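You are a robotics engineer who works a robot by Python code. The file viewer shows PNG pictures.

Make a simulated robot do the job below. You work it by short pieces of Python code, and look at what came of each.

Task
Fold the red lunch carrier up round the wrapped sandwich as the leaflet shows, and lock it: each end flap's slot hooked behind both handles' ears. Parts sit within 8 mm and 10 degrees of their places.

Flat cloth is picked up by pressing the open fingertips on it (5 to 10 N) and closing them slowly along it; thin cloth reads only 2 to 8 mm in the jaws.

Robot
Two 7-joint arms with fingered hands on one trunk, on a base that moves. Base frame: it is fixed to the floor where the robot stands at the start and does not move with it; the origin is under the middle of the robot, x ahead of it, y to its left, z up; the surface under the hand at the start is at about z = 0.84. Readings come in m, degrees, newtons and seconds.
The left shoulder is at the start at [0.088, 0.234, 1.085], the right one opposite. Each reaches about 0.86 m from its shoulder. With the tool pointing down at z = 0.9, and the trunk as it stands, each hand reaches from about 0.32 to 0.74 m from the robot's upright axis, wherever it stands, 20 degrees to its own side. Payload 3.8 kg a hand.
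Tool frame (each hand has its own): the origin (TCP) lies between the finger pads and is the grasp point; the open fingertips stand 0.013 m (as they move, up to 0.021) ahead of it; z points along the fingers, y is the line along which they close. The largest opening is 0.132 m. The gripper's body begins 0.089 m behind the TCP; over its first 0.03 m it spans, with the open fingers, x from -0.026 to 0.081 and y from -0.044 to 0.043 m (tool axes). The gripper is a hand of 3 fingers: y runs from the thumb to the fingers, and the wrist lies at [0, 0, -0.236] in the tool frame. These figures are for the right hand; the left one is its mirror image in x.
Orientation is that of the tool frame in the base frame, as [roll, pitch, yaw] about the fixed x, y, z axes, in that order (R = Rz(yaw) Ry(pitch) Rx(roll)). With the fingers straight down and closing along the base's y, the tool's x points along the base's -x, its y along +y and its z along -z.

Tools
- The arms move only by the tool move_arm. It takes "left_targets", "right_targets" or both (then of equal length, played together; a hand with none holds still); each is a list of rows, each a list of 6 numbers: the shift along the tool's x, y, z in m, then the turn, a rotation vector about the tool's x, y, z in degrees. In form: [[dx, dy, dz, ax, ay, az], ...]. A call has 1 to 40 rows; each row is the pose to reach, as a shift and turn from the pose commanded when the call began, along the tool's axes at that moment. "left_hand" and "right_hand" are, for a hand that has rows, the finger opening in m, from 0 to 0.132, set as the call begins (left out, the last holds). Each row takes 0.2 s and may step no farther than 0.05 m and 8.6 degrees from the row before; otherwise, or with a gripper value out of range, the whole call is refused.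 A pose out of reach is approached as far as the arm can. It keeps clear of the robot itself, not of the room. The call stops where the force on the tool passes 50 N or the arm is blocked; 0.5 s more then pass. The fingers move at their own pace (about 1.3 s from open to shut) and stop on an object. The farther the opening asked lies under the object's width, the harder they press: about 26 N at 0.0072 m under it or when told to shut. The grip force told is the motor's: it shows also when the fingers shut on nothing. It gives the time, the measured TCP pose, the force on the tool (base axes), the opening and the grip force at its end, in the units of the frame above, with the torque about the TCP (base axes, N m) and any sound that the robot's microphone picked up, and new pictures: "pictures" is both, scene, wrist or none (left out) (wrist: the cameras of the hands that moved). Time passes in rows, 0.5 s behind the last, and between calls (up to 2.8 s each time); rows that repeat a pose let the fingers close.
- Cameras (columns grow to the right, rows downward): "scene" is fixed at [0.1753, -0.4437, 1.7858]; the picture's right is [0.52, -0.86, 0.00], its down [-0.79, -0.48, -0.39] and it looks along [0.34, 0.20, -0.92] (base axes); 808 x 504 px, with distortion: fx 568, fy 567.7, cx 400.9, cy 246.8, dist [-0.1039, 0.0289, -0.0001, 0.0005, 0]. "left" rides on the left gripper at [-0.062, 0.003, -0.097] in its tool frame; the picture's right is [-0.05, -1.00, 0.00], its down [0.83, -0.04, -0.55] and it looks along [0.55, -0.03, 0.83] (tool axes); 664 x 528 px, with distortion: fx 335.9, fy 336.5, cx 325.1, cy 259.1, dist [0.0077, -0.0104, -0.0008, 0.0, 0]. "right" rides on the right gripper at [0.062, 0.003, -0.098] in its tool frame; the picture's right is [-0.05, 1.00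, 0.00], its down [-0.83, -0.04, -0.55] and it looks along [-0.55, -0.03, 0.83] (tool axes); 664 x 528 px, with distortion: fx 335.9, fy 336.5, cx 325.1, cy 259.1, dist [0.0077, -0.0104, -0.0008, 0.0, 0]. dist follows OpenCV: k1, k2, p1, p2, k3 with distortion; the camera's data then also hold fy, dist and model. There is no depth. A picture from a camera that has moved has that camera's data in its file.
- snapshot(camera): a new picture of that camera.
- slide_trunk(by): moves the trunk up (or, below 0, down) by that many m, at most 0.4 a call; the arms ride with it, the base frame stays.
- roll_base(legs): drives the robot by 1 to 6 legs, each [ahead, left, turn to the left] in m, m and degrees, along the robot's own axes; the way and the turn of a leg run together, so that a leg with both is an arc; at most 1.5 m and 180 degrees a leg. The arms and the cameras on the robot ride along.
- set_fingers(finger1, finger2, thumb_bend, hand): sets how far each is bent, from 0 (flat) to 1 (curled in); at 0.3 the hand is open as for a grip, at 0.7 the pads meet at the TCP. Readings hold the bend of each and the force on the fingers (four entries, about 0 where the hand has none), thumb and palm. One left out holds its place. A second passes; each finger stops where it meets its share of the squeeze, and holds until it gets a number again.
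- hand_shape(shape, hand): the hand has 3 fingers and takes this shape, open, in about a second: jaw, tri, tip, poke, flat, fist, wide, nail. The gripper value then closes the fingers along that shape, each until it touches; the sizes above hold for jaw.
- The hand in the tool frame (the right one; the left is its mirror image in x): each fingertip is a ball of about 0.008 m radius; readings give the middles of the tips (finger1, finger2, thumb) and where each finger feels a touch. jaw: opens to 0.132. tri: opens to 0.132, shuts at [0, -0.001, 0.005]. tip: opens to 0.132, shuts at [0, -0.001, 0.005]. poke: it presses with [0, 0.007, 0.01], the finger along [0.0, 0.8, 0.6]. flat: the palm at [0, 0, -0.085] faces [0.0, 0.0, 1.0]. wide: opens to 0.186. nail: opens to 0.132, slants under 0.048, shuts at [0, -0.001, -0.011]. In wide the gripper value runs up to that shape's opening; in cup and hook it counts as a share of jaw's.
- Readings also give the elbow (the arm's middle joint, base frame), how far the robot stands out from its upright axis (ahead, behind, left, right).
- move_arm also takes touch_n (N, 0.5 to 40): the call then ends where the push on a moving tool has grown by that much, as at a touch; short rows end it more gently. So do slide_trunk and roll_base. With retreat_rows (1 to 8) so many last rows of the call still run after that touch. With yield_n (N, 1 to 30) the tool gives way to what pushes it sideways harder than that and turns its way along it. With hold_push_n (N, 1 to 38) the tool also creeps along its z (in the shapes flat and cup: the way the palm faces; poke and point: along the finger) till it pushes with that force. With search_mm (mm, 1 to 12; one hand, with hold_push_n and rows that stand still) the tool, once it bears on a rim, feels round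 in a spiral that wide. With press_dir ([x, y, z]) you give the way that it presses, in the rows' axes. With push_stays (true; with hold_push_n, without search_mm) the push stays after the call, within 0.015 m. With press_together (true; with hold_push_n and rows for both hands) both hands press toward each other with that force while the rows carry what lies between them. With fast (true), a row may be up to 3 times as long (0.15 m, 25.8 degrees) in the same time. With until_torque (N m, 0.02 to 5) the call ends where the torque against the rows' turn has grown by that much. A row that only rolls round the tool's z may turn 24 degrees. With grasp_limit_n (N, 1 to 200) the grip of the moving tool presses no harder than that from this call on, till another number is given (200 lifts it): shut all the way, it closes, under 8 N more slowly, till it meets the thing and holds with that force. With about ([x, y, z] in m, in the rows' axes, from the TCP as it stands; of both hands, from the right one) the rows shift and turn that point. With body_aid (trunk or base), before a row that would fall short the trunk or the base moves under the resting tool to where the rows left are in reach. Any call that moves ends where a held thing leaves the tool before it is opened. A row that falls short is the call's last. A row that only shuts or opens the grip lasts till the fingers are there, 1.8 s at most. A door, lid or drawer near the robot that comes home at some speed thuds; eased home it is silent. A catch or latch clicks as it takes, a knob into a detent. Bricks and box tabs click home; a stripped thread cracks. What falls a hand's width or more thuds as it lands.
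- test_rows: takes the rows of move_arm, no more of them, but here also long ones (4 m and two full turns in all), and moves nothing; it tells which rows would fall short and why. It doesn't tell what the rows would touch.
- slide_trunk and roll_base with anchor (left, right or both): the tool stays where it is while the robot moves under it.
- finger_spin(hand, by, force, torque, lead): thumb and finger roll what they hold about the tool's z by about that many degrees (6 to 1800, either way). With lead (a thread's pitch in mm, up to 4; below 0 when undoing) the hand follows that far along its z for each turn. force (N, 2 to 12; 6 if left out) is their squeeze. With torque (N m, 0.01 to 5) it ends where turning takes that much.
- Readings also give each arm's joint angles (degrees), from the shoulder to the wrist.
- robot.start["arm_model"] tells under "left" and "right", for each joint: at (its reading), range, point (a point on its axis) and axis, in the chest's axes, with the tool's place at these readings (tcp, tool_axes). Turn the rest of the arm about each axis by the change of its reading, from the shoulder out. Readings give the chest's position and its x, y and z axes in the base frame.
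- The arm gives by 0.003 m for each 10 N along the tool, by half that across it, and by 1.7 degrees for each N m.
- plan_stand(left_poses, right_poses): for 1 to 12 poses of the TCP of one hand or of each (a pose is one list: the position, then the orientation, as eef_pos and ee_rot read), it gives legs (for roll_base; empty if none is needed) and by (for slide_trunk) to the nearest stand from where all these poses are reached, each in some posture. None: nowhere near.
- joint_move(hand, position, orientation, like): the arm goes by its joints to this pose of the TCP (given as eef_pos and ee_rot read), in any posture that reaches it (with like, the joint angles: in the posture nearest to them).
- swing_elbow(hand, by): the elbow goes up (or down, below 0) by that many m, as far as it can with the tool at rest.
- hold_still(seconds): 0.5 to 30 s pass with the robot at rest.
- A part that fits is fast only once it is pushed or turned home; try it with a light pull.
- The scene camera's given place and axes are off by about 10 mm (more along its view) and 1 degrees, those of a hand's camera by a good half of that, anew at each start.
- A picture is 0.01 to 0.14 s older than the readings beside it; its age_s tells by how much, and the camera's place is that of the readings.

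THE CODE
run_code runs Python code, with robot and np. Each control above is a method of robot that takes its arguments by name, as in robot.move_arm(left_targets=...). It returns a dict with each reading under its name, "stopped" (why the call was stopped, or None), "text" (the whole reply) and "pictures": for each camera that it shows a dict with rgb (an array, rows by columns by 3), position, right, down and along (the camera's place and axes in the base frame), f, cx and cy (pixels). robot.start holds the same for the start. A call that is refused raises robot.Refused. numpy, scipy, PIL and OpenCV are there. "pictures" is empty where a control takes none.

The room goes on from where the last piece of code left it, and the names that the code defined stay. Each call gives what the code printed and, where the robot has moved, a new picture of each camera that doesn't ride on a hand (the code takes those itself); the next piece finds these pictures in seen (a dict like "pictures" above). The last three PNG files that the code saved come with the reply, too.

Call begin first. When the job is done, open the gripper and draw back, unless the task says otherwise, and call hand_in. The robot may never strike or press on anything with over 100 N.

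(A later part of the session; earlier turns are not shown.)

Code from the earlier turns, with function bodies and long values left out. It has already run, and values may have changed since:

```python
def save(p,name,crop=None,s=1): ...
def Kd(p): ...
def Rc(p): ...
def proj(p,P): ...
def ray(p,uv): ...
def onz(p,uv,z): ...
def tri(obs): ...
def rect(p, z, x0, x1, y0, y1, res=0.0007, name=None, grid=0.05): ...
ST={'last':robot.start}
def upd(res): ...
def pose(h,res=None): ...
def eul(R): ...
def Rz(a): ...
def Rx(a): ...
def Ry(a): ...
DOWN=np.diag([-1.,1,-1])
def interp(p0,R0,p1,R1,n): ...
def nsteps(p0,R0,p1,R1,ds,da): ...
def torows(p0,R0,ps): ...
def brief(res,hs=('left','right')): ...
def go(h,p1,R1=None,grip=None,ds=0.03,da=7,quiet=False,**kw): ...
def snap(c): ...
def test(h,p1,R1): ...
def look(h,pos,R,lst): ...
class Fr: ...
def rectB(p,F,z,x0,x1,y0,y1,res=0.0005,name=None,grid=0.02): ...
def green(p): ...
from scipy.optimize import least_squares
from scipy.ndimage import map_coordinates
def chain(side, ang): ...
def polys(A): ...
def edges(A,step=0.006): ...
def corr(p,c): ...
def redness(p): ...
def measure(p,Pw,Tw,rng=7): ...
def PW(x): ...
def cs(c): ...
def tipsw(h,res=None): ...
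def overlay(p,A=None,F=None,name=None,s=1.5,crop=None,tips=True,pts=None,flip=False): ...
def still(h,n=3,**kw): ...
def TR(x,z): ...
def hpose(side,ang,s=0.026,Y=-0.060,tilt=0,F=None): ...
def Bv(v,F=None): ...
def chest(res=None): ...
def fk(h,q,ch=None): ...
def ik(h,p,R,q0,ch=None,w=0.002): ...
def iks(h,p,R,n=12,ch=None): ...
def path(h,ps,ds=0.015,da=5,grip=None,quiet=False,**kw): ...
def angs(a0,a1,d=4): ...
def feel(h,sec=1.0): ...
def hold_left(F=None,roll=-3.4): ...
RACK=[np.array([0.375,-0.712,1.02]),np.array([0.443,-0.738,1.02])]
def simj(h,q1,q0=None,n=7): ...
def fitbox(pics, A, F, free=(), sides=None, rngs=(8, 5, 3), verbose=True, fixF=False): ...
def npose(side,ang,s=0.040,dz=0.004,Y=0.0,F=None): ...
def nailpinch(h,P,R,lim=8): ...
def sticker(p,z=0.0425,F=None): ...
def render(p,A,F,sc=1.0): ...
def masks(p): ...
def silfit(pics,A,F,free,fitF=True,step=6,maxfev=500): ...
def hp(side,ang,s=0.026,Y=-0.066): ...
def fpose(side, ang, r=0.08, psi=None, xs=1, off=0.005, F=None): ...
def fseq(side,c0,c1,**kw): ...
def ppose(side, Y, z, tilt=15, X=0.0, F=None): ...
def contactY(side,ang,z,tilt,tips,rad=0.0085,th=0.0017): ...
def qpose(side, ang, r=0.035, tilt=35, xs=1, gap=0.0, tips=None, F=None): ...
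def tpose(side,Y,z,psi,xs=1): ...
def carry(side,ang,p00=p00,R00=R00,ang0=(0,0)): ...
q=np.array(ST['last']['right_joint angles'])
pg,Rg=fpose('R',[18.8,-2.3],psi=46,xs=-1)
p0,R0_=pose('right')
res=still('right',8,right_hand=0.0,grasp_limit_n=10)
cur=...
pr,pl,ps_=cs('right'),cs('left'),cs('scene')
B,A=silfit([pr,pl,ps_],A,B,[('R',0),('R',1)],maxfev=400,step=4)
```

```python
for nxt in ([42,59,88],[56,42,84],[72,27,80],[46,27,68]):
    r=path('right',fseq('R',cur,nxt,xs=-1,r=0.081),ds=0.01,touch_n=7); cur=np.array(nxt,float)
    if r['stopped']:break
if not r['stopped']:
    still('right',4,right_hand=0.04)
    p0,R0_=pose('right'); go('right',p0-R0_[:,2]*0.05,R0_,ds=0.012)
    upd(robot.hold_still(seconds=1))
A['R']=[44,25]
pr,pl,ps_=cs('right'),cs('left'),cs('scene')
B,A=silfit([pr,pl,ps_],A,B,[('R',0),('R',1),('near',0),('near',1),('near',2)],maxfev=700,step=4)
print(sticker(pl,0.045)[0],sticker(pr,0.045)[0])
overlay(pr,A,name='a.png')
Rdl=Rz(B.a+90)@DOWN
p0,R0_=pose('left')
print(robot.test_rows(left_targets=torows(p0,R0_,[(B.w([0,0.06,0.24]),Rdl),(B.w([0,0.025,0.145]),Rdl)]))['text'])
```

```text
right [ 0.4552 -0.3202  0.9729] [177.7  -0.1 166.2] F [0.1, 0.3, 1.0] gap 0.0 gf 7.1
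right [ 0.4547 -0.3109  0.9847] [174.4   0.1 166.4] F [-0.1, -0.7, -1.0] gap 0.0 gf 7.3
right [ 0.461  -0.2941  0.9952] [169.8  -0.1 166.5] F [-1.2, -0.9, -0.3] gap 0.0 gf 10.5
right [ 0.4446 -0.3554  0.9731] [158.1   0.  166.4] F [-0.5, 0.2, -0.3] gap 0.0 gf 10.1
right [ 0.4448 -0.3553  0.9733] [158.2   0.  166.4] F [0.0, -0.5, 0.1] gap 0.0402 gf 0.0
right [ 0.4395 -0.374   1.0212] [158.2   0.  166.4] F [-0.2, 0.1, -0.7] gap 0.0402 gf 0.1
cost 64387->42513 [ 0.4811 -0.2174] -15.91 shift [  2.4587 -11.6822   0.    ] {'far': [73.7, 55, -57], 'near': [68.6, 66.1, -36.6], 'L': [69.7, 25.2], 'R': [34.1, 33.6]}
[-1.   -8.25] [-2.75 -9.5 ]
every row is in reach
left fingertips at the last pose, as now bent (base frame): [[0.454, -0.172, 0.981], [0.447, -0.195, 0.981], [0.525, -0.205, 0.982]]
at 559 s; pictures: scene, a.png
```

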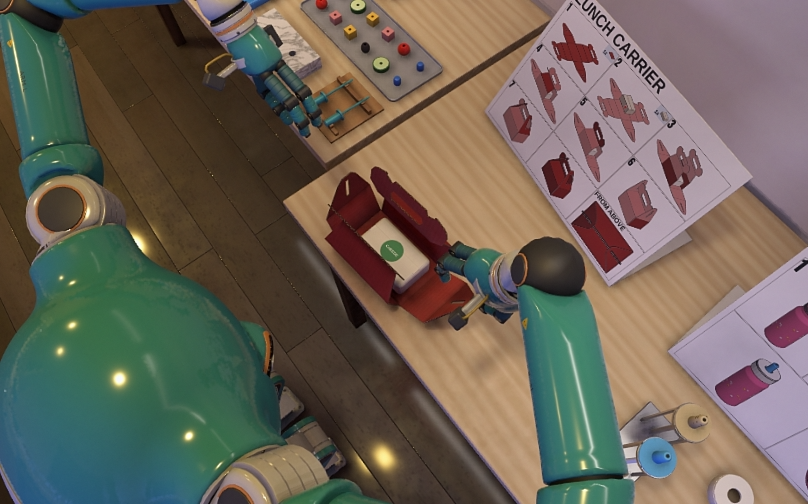

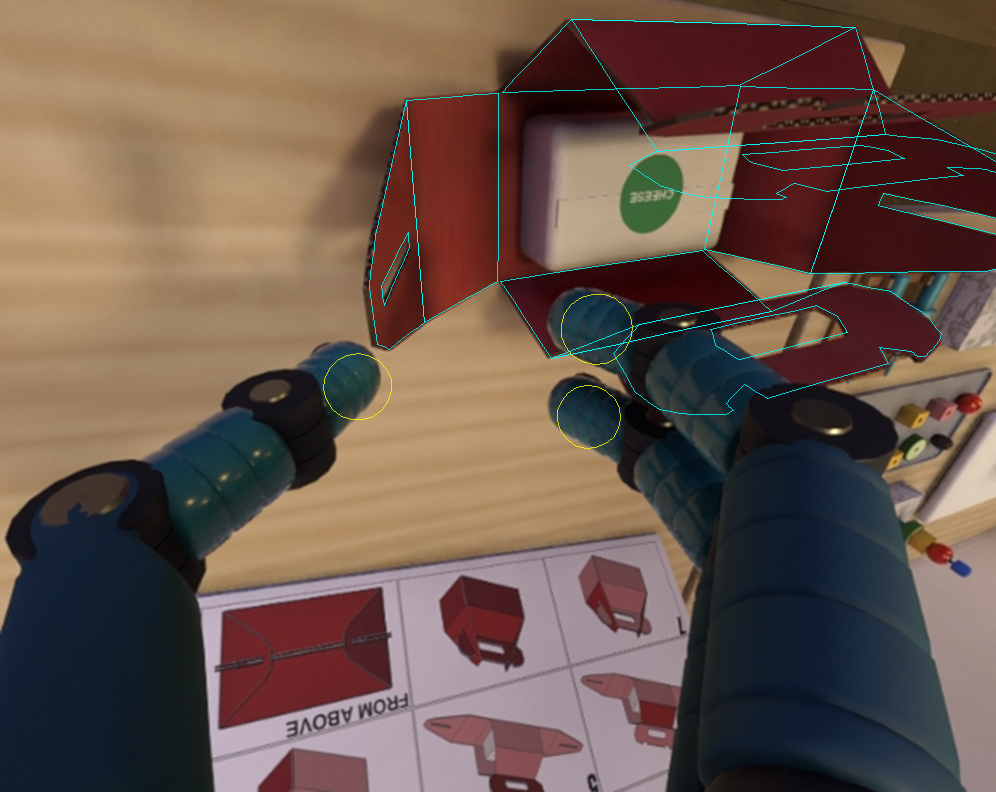

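```python
A['near']=[69,58,-53]
path('right',[(B.w([0,-0.225,0.16]),fpose('R',[0,0],psi=50,xs=-1)[1])],ds=0.02,grip=0.0,grasp_limit_n=10)
path('left',[(B.w([0,0.06,0.24]),Rdl),(B.w([0,0.025,0.20]),Rdl)],ds=0.02,da=7,grip=0.035,grasp_limit_n=5)
go('left',B.w([0.002,0.025,0.15]),Rdl,ds=0.008,touch_n=3)
for g in (0.05,0.062,0.074): still('left',3,left_hand=g)
A['near']=[66,58,-53];A['far']=[67,55,-57]
pr,pl,ps_=cs('right'),cs('left'),cs('scene')
B,A=silfit([pr,pl,ps_],A,B,[('R',0),('R',1),('near',0),('far',0)],maxfev=500,step=3)
overlay(pr,A,name='a.png');overlay(pl,A,name='b.png'); print(ST['last']['right_joint angles'],ST['last']['left_joint angles'])
```

```text
right [ 0.4201 -0.4342  0.9995] [139.6   0.  163.7] F [-0.3, -0.6, 0.2] gap 0.0125 gf 0.1
left [ 0.4888 -0.194   1.0401] [ 179.9    0.1 -105.8] F [0.1, -0.1, 1.0] gap 0.0358 gf 0.1
left [ 0.4872 -0.1934  0.9922] [ 179.9    0.  -105.8] F [0.2, -0.4, -0.3] gap 0.0358 gf 0.1
left [ 0.4872 -0.1934  0.992 ] [ 179.9    0.  -105.8] F [-0.2, -0.3, 0.8] gap 0.0511 gf 0.1
left [ 0.4872 -0.1934  0.992 ] [ 179.9    0.  -105.8] F [-0.3, 0.1, 0.4] gap 0.0613 gf 0.1
left [ 0.4872 -0.1934  0.992 ] [ 179.9    0.  -105.8] F [-0.5, 0.5, -0.3] gap 0.0725 gf 0.0
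cost 48821->39783 [ 0.4812 -0.2179] -15.89 shift [ 0.233  -0.4461  0.    ] {'far': [69.4, 55, -57], 'near': [64.8, 58, -53], 'L': [69.7, 25.2], 'R': [34.3, 35.0]}
[137.0, 101.9, -111.0, 112.2, -36.6, 64.0, 111.0] [125.2, 46.7, -72.9, 104.5, -72.5, 93.3, 88.3]
at 570 s; pictures: scene, a.png, b.png
```

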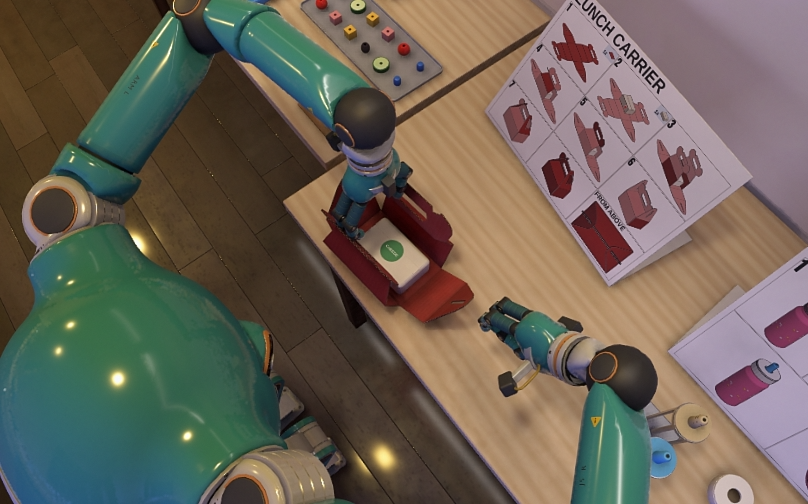

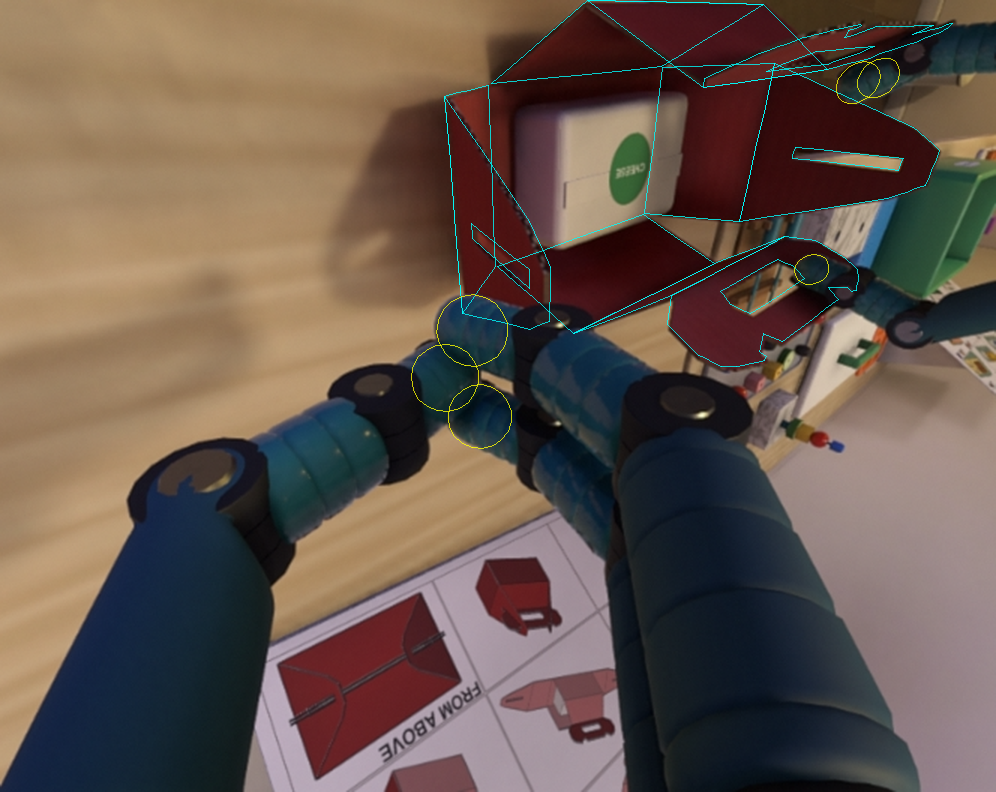

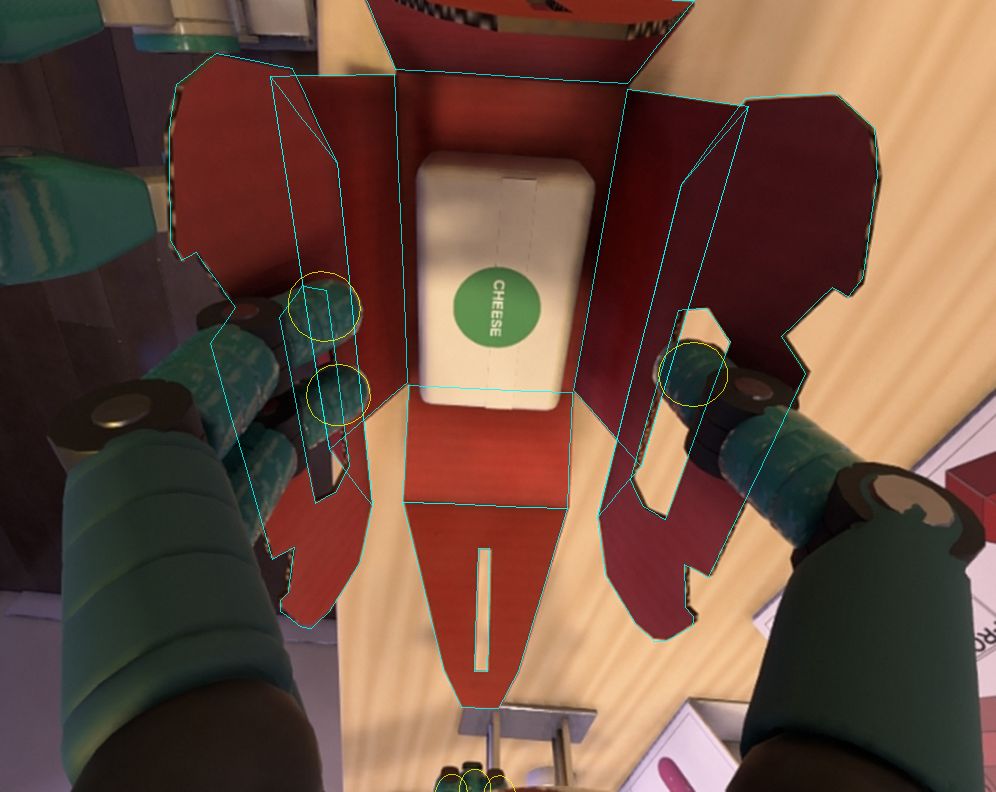

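```python
tr_=ST['last']['right_fingertips']; print(tr_,B.l(RACK))
p,R=qpose('R',[34,35],r=0.045,tilt=32,xs=-1,gap=0.028,tips=tr_)
path('right',[(p+Bv([0,-0.005,0.05]),R),(p,R)],ds=0.012,touch_n=4); print(ST['last']['right_joint angles'],B.l(ST['last']['right_elbow']))
tr_=ST['last']['right_fingertips']
seq=[qpose('R',a,r=0.045-0.015*i/24,tilt=32,xs=-1,tips=tr_) for i,a in enumerate(angs([34,35],[106,42],3))]
r=path('right',seq,ds=0.007,touch_n=4); feel('right',0.5)
A['R']=[105,42]
pr,pl,ps_=cs('right'),cs('left'),cs('scene')
B,A=silfit([pr,pl,ps_],A,B,[('R',0),('R',1),('near',0),('far',0)],maxfev=500,step=3)
overlay(pr,A,name='a.png');overlay(pl,A,name='b.png')
```

```text
[[0.0122, 0.0016, 0.0038], [-0.0119, 0.0021, 0.0039], [0.0002, -0.0056, 0.0035]] [[ 0.0332 -0.5043  0.18  ]
 [ 0.1057 -0.5107  0.18  ]]
right [ 0.426  -0.405   0.9083] [122.2   0.1 164.1] F [-0.3, 0.7, -0.4] gap 0.0 gf 9.8
[120.9, 96.8, -118.9, 111.0, -11.0, 49.1, 75.8] [-0.2354 -0.5056  0.3388]
right [ 0.4702 -0.2559  0.9405] [121.8  -0.2 164.1] F [-0.3, 0.1, 0.2] gap 0.0 gf 9.5
  feel right F(box) [-0.99 -0.18  0.  ] M [0.004 0.022 0.   ] [0.0, 0.0, 0.0, 0.1, 0.0, 0.0] tcp [-0.0002 -0.0396  0.1006]
cost 37390->36714 [ 0.4812 -0.2181] -15.81 shift [ 0.0807 -0.2314  0.    ] {'far': [69.5, 55, -57], 'near': [64.6, 58, -53], 'L': [69.7, 25.2], 'R': [104.8, 42.1]}
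at 582 s; pictures: scene, a.png, b.png
```

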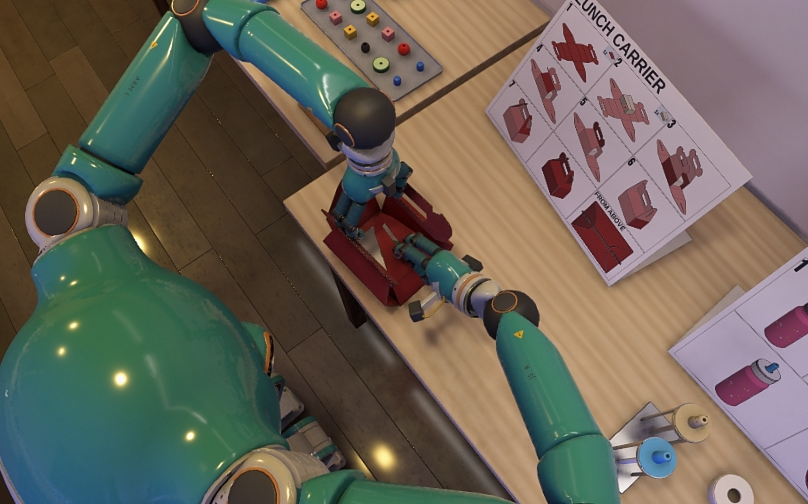

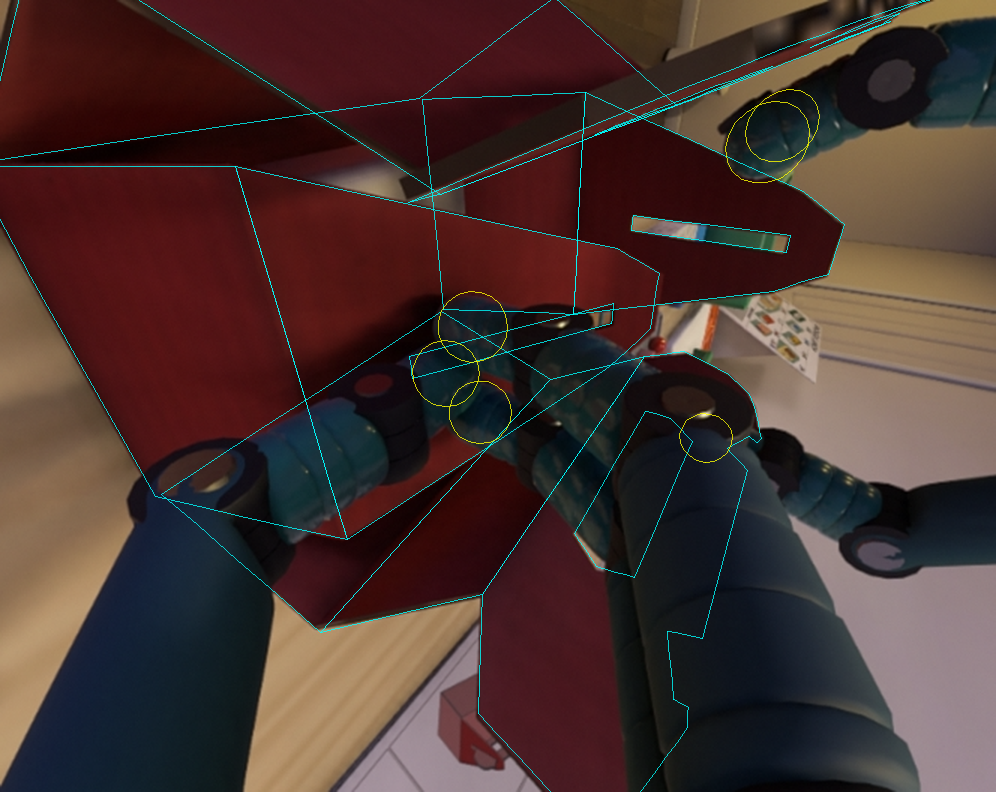

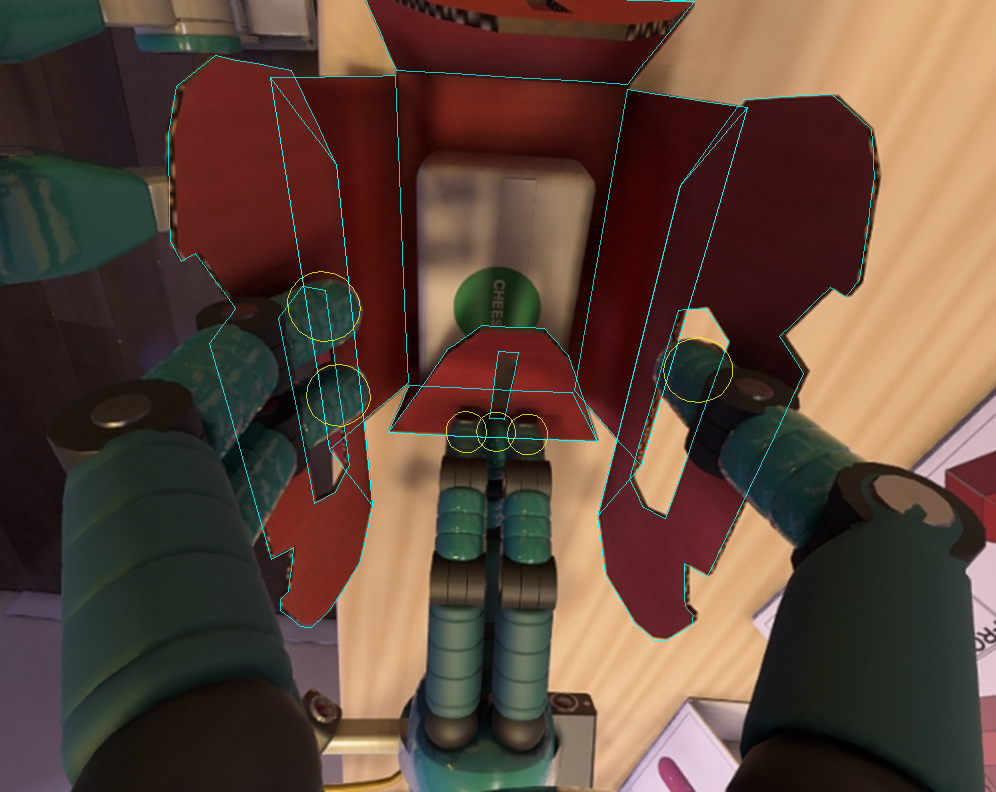

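```python
def sand_end(p):
    ys=np.arange(0.02,0.079,0.00025); out=[]
    a=redness(p)
    for X in(-0.022,0,0.018):
        uv=proj(p,B.w(np.c_[np.full(len(ys),X),ys,np.full(len(ys),0.006)]))
        c=np.stack([map_coordinates(a[...,k],[uv[:,1],uv[:,0]],order=1) for k in range(3)],1); r=(c[:,0]-c[:,1])/(c.sum(1)+5)
        k=np.nonzero(r>0.27)[0]; out.append(ys[k[0]]*1e3 if len(k) else np.nan)
    return np.round(out,1)
e0=sand_end(pl); print(e0)
for a in (109,112,114.5,117,119,121):
    r=path('right',[qpose('R',[a,45],r=0.026,tilt=30,xs=-1,tips=tr_)],ds=0.003,touch_n=4,quiet=True); feel('right',0.5)
    pl=cs('left'); e=sand_end(pl); print(a,e)
    if r['stopped'] or np.nanmedian(e-e0)>7: break
A['R']=[a-2,47]
pr,ps_=cs('right'),cs('scene')
B,A=silfit([pr,pl,ps_],A,B,[('R',0),('R',1),('near',0),('far',0)],maxfev=500,step=3); print(sand_end(pl))
overlay(pr,A,name='a.png');overlay(pl,A,name='b.png')
```

```text
[46.8 46.  49.8]
  feel right F(box) [-0.46 -0.96  0.1 ] M [ 0.021  0.037 -0.04 ] [0.1, 0.1, 0.0, 0.1, 0.0, 0.1] tcp [ 0.0015 -0.0396  0.0954]
109 [47.  46.3 49.8]
  feel right F(box) [-0.28 -0.49  0.8 ] M [-0.012  0.007 -0.01 ] [0.0, 0.0, 0.0, 0.0, 0.0, 0.1] tcp [-0.0018 -0.0349  0.0938]
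112 [47.8 47.  48.8]
  feel right F(box) [ 0.8  -0.61  0.8 ] M [-0.019 -0.005 -0.01 ] [0.1, 0.0, 0.0, 0.1, 0.0, 0.0] tcp [ 0.0018 -0.0314  0.0917]
114.5 [48.5 48.5 51.5]
  feel right F(box) [-1.53 -0.85  2.2 ] M [-0.017 -0.015  0.   ] [0.1, 0.0, 0.0, 0.0, 1.2, 0.0] tcp [-0.0004 -0.025   0.0877]
117 [50.3 20.  20. ]
  feel right F(box) [ 0.59 -0.25  1.2 ] M [-0.03 -0.04  0.  ] [0.0, 0.0, 0.1, 0.0, 0.6, 0.1] tcp [ 0.0014 -0.0251  0.0884]
119 [49.5 20.  20. ]
  feel right F(box) [-0.63  0.03  2.2 ] M [-0.051  0.069 -0.02 ] [0.0, 0.0, 0.0, 0.1, 2.2, 0.0] tcp [-0.0006 -0.0229  0.0856]
121 [53.5 20.  20. ]
cost 54302->39733 [ 0.4811 -0.2168] -15.94 shift [-0.3842  1.2178  0.    ] {'far': [67.6, 55, -57], 'near': [63.4, 58, -53], 'L': [69.7, 25.2], 'R': [119.2, 48.8]}
[52.3 20.  20. ]
at 590 s; pictures: scene, a.png, b.png
```

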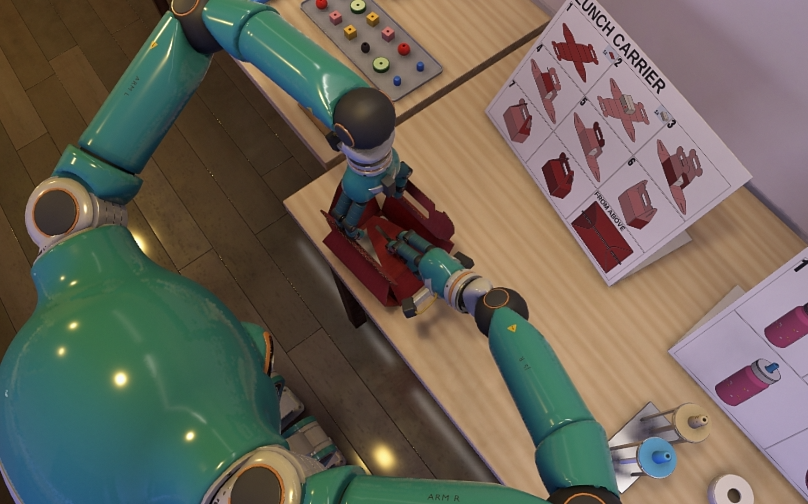

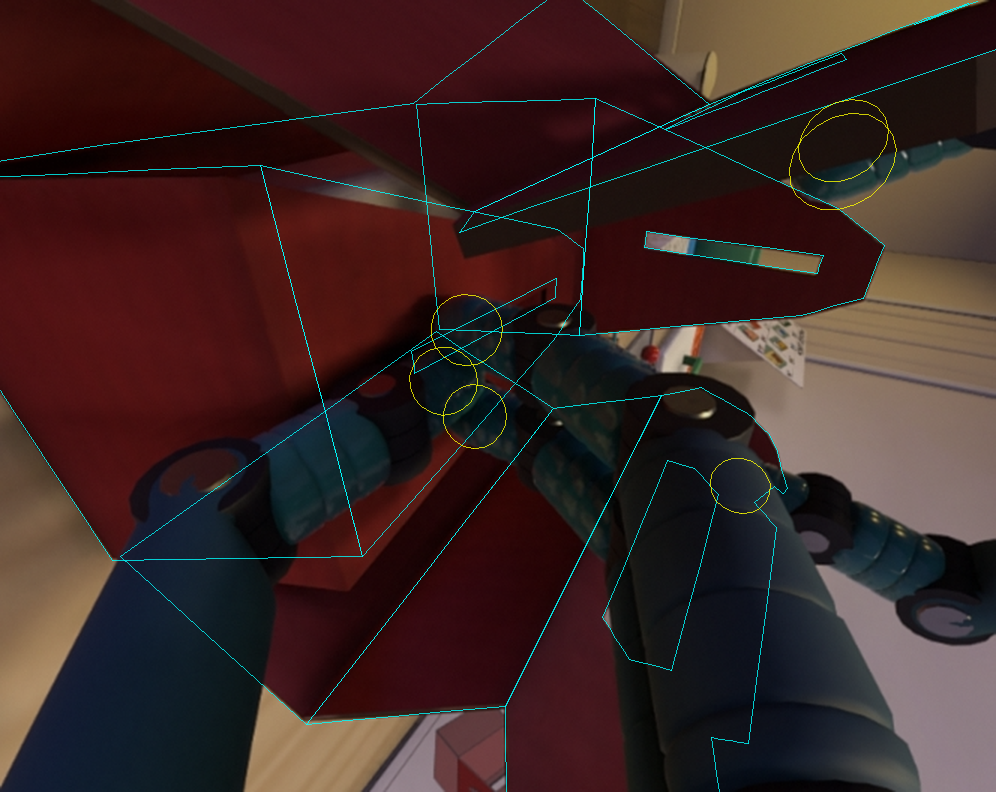

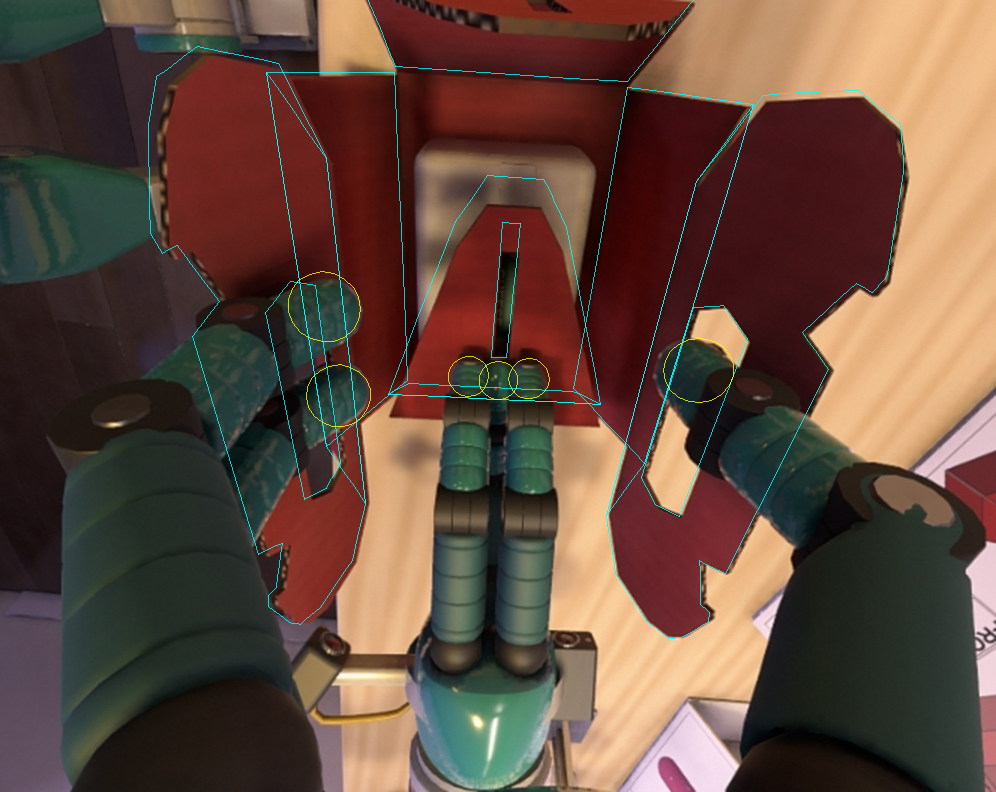

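```python
def fitpts(obs,side,a0):
    # obs: (pic,uv,panel,s,t)
    def f(a):
        ch=chain(side,list(a)); return np.concatenate([proj(p,B.w(ch[i][0]+ch[i][1]*s/1e3+ch[i][2]*t/1e3))[0]-np.array(uv) for p,uv,i,s,t in obs])
    o=least_squares(f,a0); print(np.round(o.x,1),np.round(o.fun,1)); return o.x
u=lambda x,y,s=1.5:((x+.5)/s-.5,(y+.5)/s-.5)
fitpts([(pl,u(391,416),0,70,-49.5),(pl,u(600,426),0,70,49.5),(pr,u(345,590),0,70,49.5),(pl,u(489,205),1,103,-9),(pl,u(541,208),1,103,9)],'R',[112,55])
```

```text
[110.4  60.1] [-2.2  0.6 -0.6  0.3  3.5  0.9 -2.  -0.1 -0.1  0. ]
at 590 s; pictures: none, as the robot has not moved
```

```python
r=path('right',[qpose('R',[104,44],r=0.02,tilt=26,xs=-1,tips=tr_),qpose('R',[104,40],r=0.008,tilt=20,xs=-1,tips=tr_)],ds=0.005,touch_n=4)
for a in (110,113,115.5,118):
    r=path('right',[qpose('R',[a,41],r=0.008,tilt=20,xs=-1,tips=tr_)],ds=0.002,touch_n=4,quiet=True); feel('right',0.5)
    pl=cs('left'); e=sand_end(pl); print(a,e); overlay(pl,A,name='b%d.png'%a,s=2.5,crop=(230,20,450,320))
    if r['stopped'] or e[0]>54.3: break
```

```text
right [ 0.4629 -0.2791  0.929 ] [109.6   0.4 163.7] F [-0.6, -0.9, -0.3] gap 0.0 gf 10.0
  feel right F(box) [ 0.12 -0.8  -0.1 ] M [ 0.016  0.015 -0.01 ] [0.1, 0.0, 0.0, 0.0, 0.0, 0.1] tcp [ 0.0006 -0.0557  0.0879]
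110 [51.  50.8 52.3]
  feel right F(box) [0.29 0.08 0.1 ] M [-0.004 -0.022 -0.02 ] [0.0, 0.1, 0.0, 0.1, 0.0, 0.0] tcp [ 0.0008 -0.0511  0.0868]
113 [52.3 52.  54. ]
  feel right F(box) [ 1.15 -1.13  2.5 ] M [-0.051 -0.004  0.02 ] [0.0, 0.0, 0.2, 0.0, 0.0, 0.0] tcp [-0.0004 -0.0468  0.0822]
115.5 [52. 20. 20.]
  feel right F(box) [-1.11 -0.84  1.2 ] M [-0.027  0.023  0.01 ] [0.0, 0.1, 0.0, 0.0, 0.0, 0.0] tcp [-0.0009 -0.0465  0.0826]
118 [52.3 20.  20. ]
at 599 s; pictures: scene, b113.png, b115.png, b118.png
```

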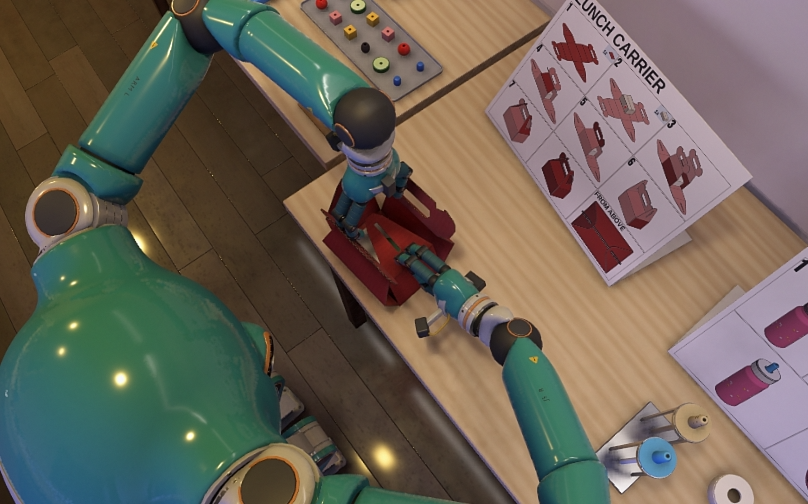

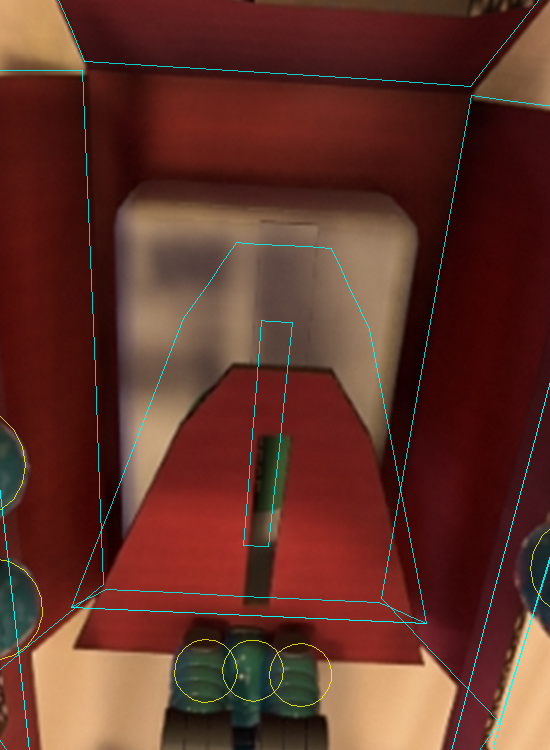

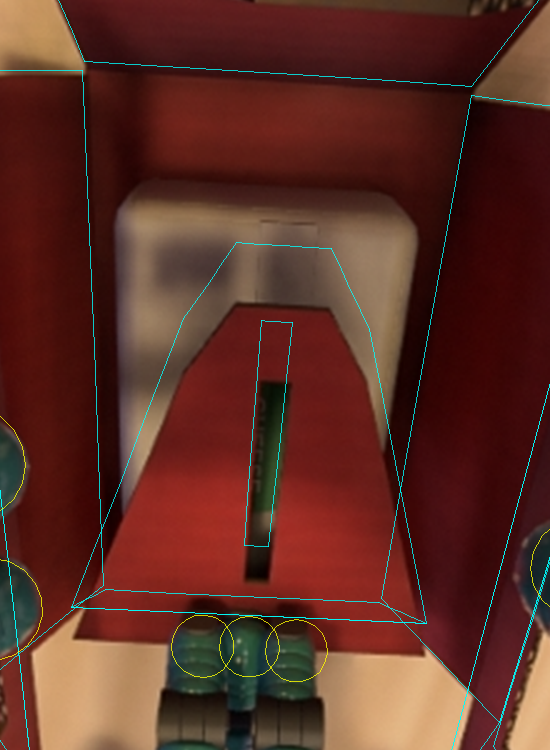

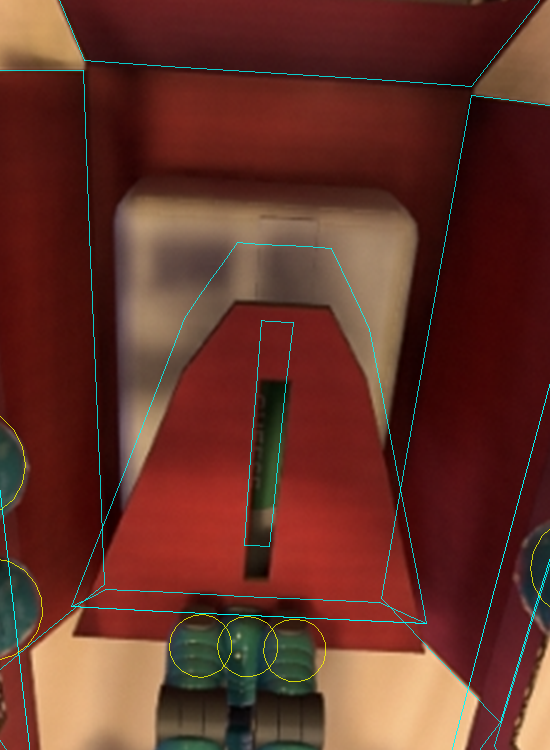

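```python
def nudge(h,d,n=1,rot=None,**kw):
    p0,R0=pose(h); v=R0.T@Bv(d); w=np.zeros(3) if rot is None else R0.T@Bv(rot)
    rows=[[float(x) for x in np.r_[v*t,w*t]] for t in np.arange(1,n+1)/n]
    res=upd(robot.move_arm(**{h+'_targets':rows},**kw))
    if res['stopped']: print('STOPPED',res['stopped'])
    for ln in res['text'].split('\n'):
        if any(k in ln.lower() for k in ('sound','heard','short','click','thud')): print('  >',ln)
    return res
for i in range(4):
    r=nudge('right',[0,0.002,-0.0009],2,touch_n=4); feel('right',0.5)
    pl=cs('left'); e=sand_end(pl); print(i,e)
    if r['stopped'] or e[0]>54.6: break
overlay(pl,A,name='b.png',s=2.5,crop=(230,20,450,320))
```

```text
feel right F(box) [ 0.16 -1.3   2.1 ] M [-0.043 -0.033  0.   ] [0.1, 0.0, 0.0, 0.0, 0.1, 0.1] tcp [-0.0006 -0.0437  0.0825]
0 [54. 20. 20.]
  feel right F(box) [-0.11 -1.8   4.1 ] M [-0.036 -0.021  0.02 ] [0.1, 0.0, 0.1, 0.0, 0.0, 0.0] tcp [-0.0018 -0.0405  0.0803]
1 [57.5 20.  20. ]
at 602 s; pictures: scene, b.png
```

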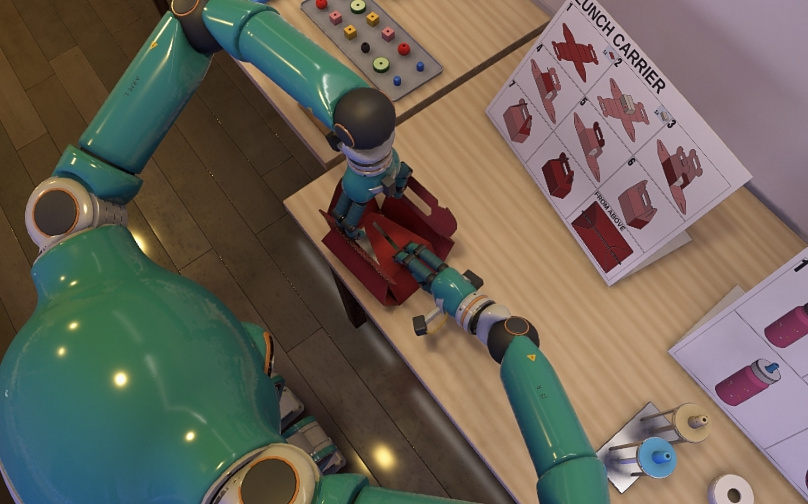

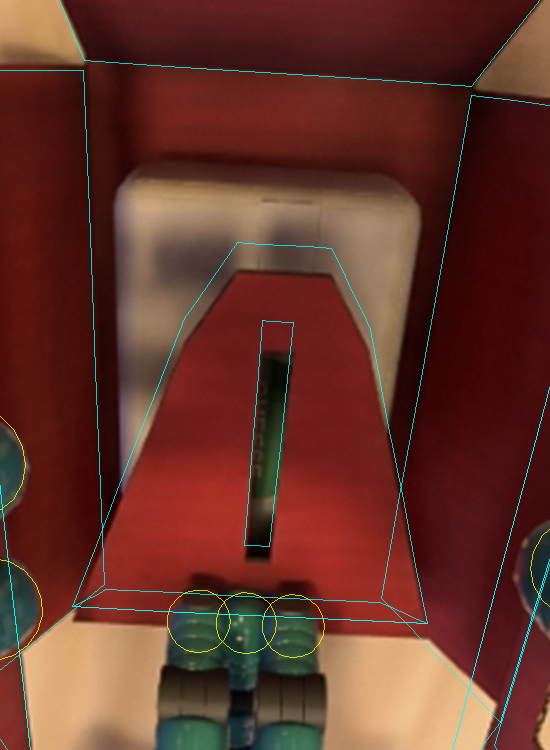

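```python
pl=cs('left'); overlay(pl,A,name='a.png')
r=path('right',[qpose('R',a,r=0.012,tilt=22,xs=-1,tips=tr_) for a in angs([114,41],[72,33],3)],ds=0.006)
go('right',pose('right')[0]+Bv([0,-0.03,0.03]),ds=0.015); upd(robot.hold_still(seconds=1))
A['R']=[84,35]
pr,pl,ps_=cs('right'),cs('left'),cs('scene')
B,A=silfit([pr,pl,ps_],A,B,[('R',0),('R',1),('near',0),('far',0),('far',1),('far',2)],maxfev=800,step=3)
print(sticker(pl,0.045)[0],sticker(ps_,0.045)[0],sand_end(pl))
overlay(pl,A,name='b.png');overlay(pr,A,name='c.png')
```

```text
right [ 0.4519 -0.3273  0.9232] [111.7  -0.1 164.1] F [0.8, 0.2, -0.7] gap 0.0 gf 10.3
right [ 0.4435 -0.3562  0.9533] [111.7  -0.2 164.1] F [0.3, 0.3, 0.1] gap 0.0 gf 9.4
cost 45343->34052 [ 0.4814 -0.216 ] -15.97 shift [0.0437 0.8768 0.    ] {'far': [70.1, 55.0, -60.7], 'near': [64.8, 58, -53], 'L': [69.7, 25.2], 'R': [90.0, 41.9]}
[-2.  0.] [-7.5   2.25] [56.3 56.  57.5]
at 608 s; pictures: scene, a.png, b.png, c.png
```

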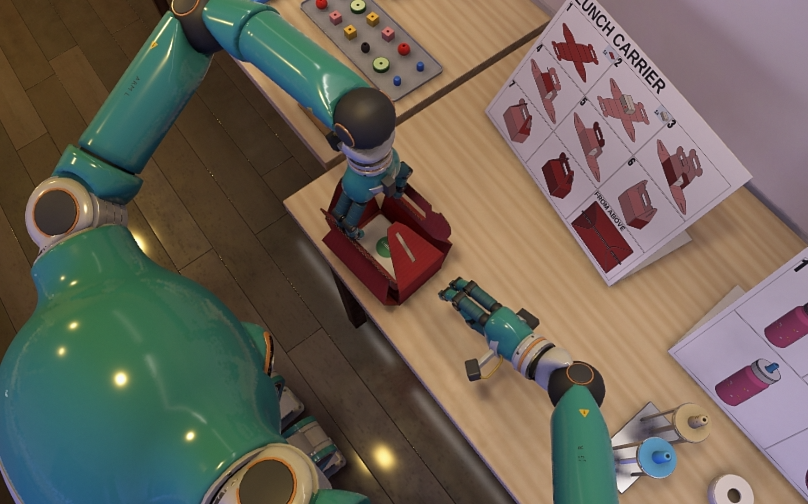

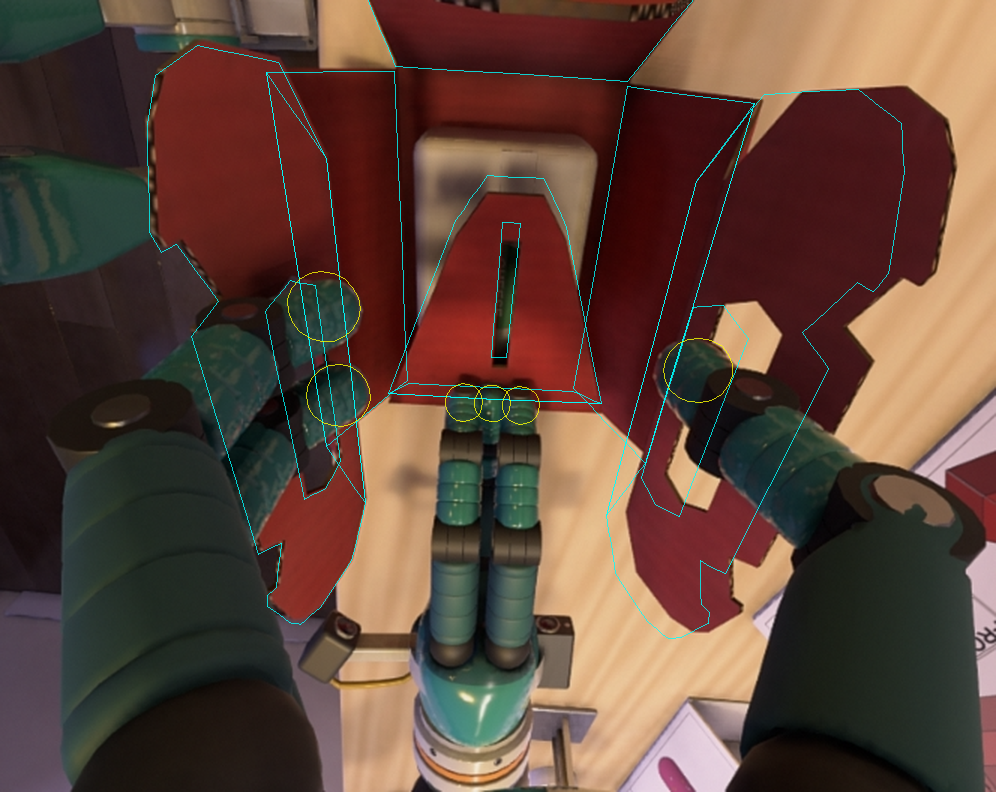

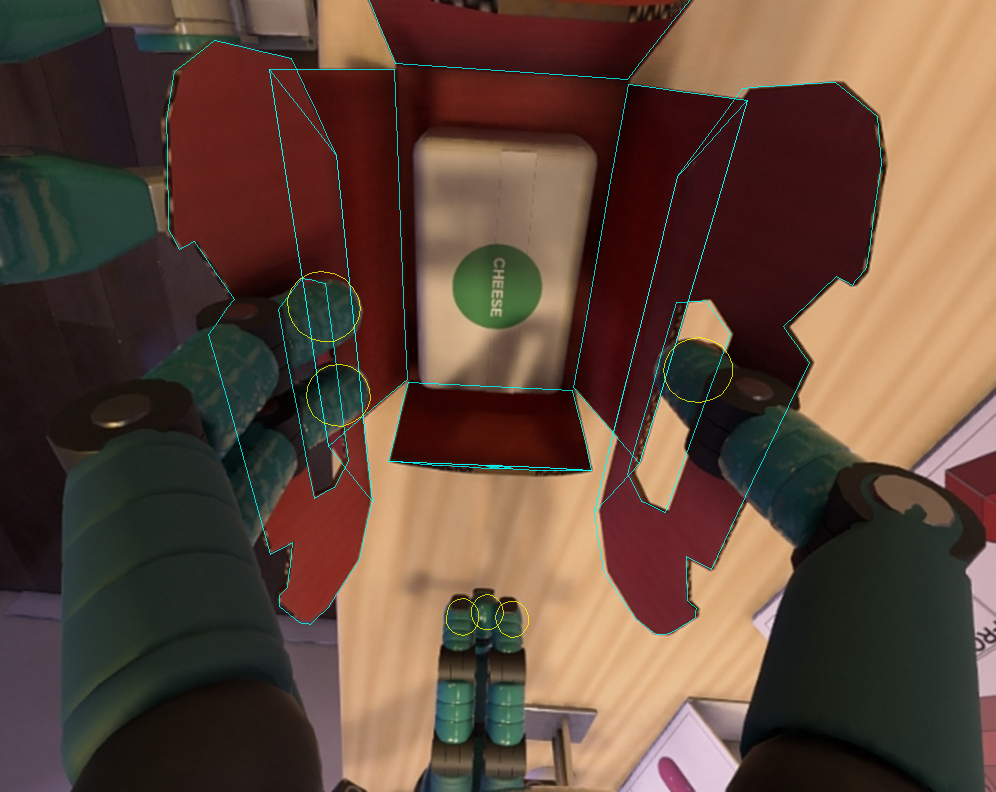

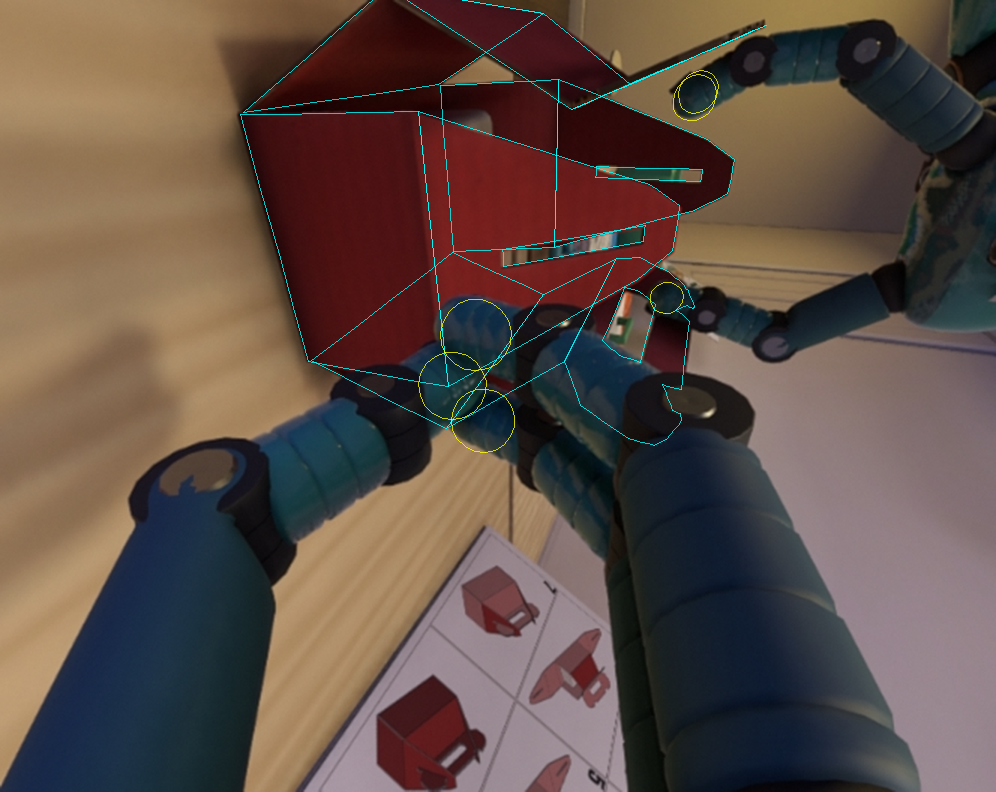

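```python
for g in (0.06,0.045,0.03): still('left',3,left_hand=g,grasp_limit_n=5)
go('left',B.w([0,0.035,0.25]),Rdl,ds=0.015)
A['near']=[68,58,-53];A['far']=[73,55,-57]
path('right',[tpose('R',0.15,0.15,40,-1),tpose('R',0.12,0.21,60,-1)],ds=0.02,grip=0.06)
upd(robot.hold_still(seconds=0.5))
pr,pl,ps_=cs('right'),cs('left'),cs('scene')
B,A=silfit([pr,pl,ps_],A,B,[('R',0),('R',1),('near',0),('far',0)],maxfev=500,step=3)
p,d,t=chain('R',A['R'])[1]; print(p+d*0.103,p+d*0.088)
overlay(pl,A,name='b.png');overlay(pr,A,name='c.png'); print(ST['last']['right_joint angles'])
```

```text
left [ 0.4871 -0.1933  0.9924] [ 179.9    0.  -105.8] F [0.4, -0.7, 0.5] gap 0.0582 gf 0.1
left [ 0.4871 -0.1933  0.9924] [ 179.9    0.  -105.8] F [0.7, 0.7, 0.0] gap 0.0457 gf 0.0
left [ 0.4871 -0.1933  0.9924] [ 179.9    0.  -105.8] F [0.4, -0.3, 0.2] gap 0.0298 gf 0.0
left [ 0.4937 -0.1837  1.0891] [-180.    -0.1 -105.8] F [1.1, 0.4, 0.2] gap 0.0297 gf 0.0
right [ 0.4473 -0.3297  1.0493] [150.3  -0.1 163.7] F [0.6, 0.0, 0.5] gap 0.059 gf 0.1
cost 39211->37174 [ 0.4818 -0.2145] -15.96 shift [-0.083   1.5461  0.    ] {'far': [72.3, 55, -57], 'near': [68.7, 58, -53], 'L': [69.7, 25.2], 'R': [88.6, 41.1]}
[ 0.     -0.0159  0.1512] [ 0.     -0.0255  0.1397]
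[147.1, 85.8, -103.8, 115.6, -43.5, 64.0, 138.9]
at 616 s; pictures: scene, b.png, c.png
```

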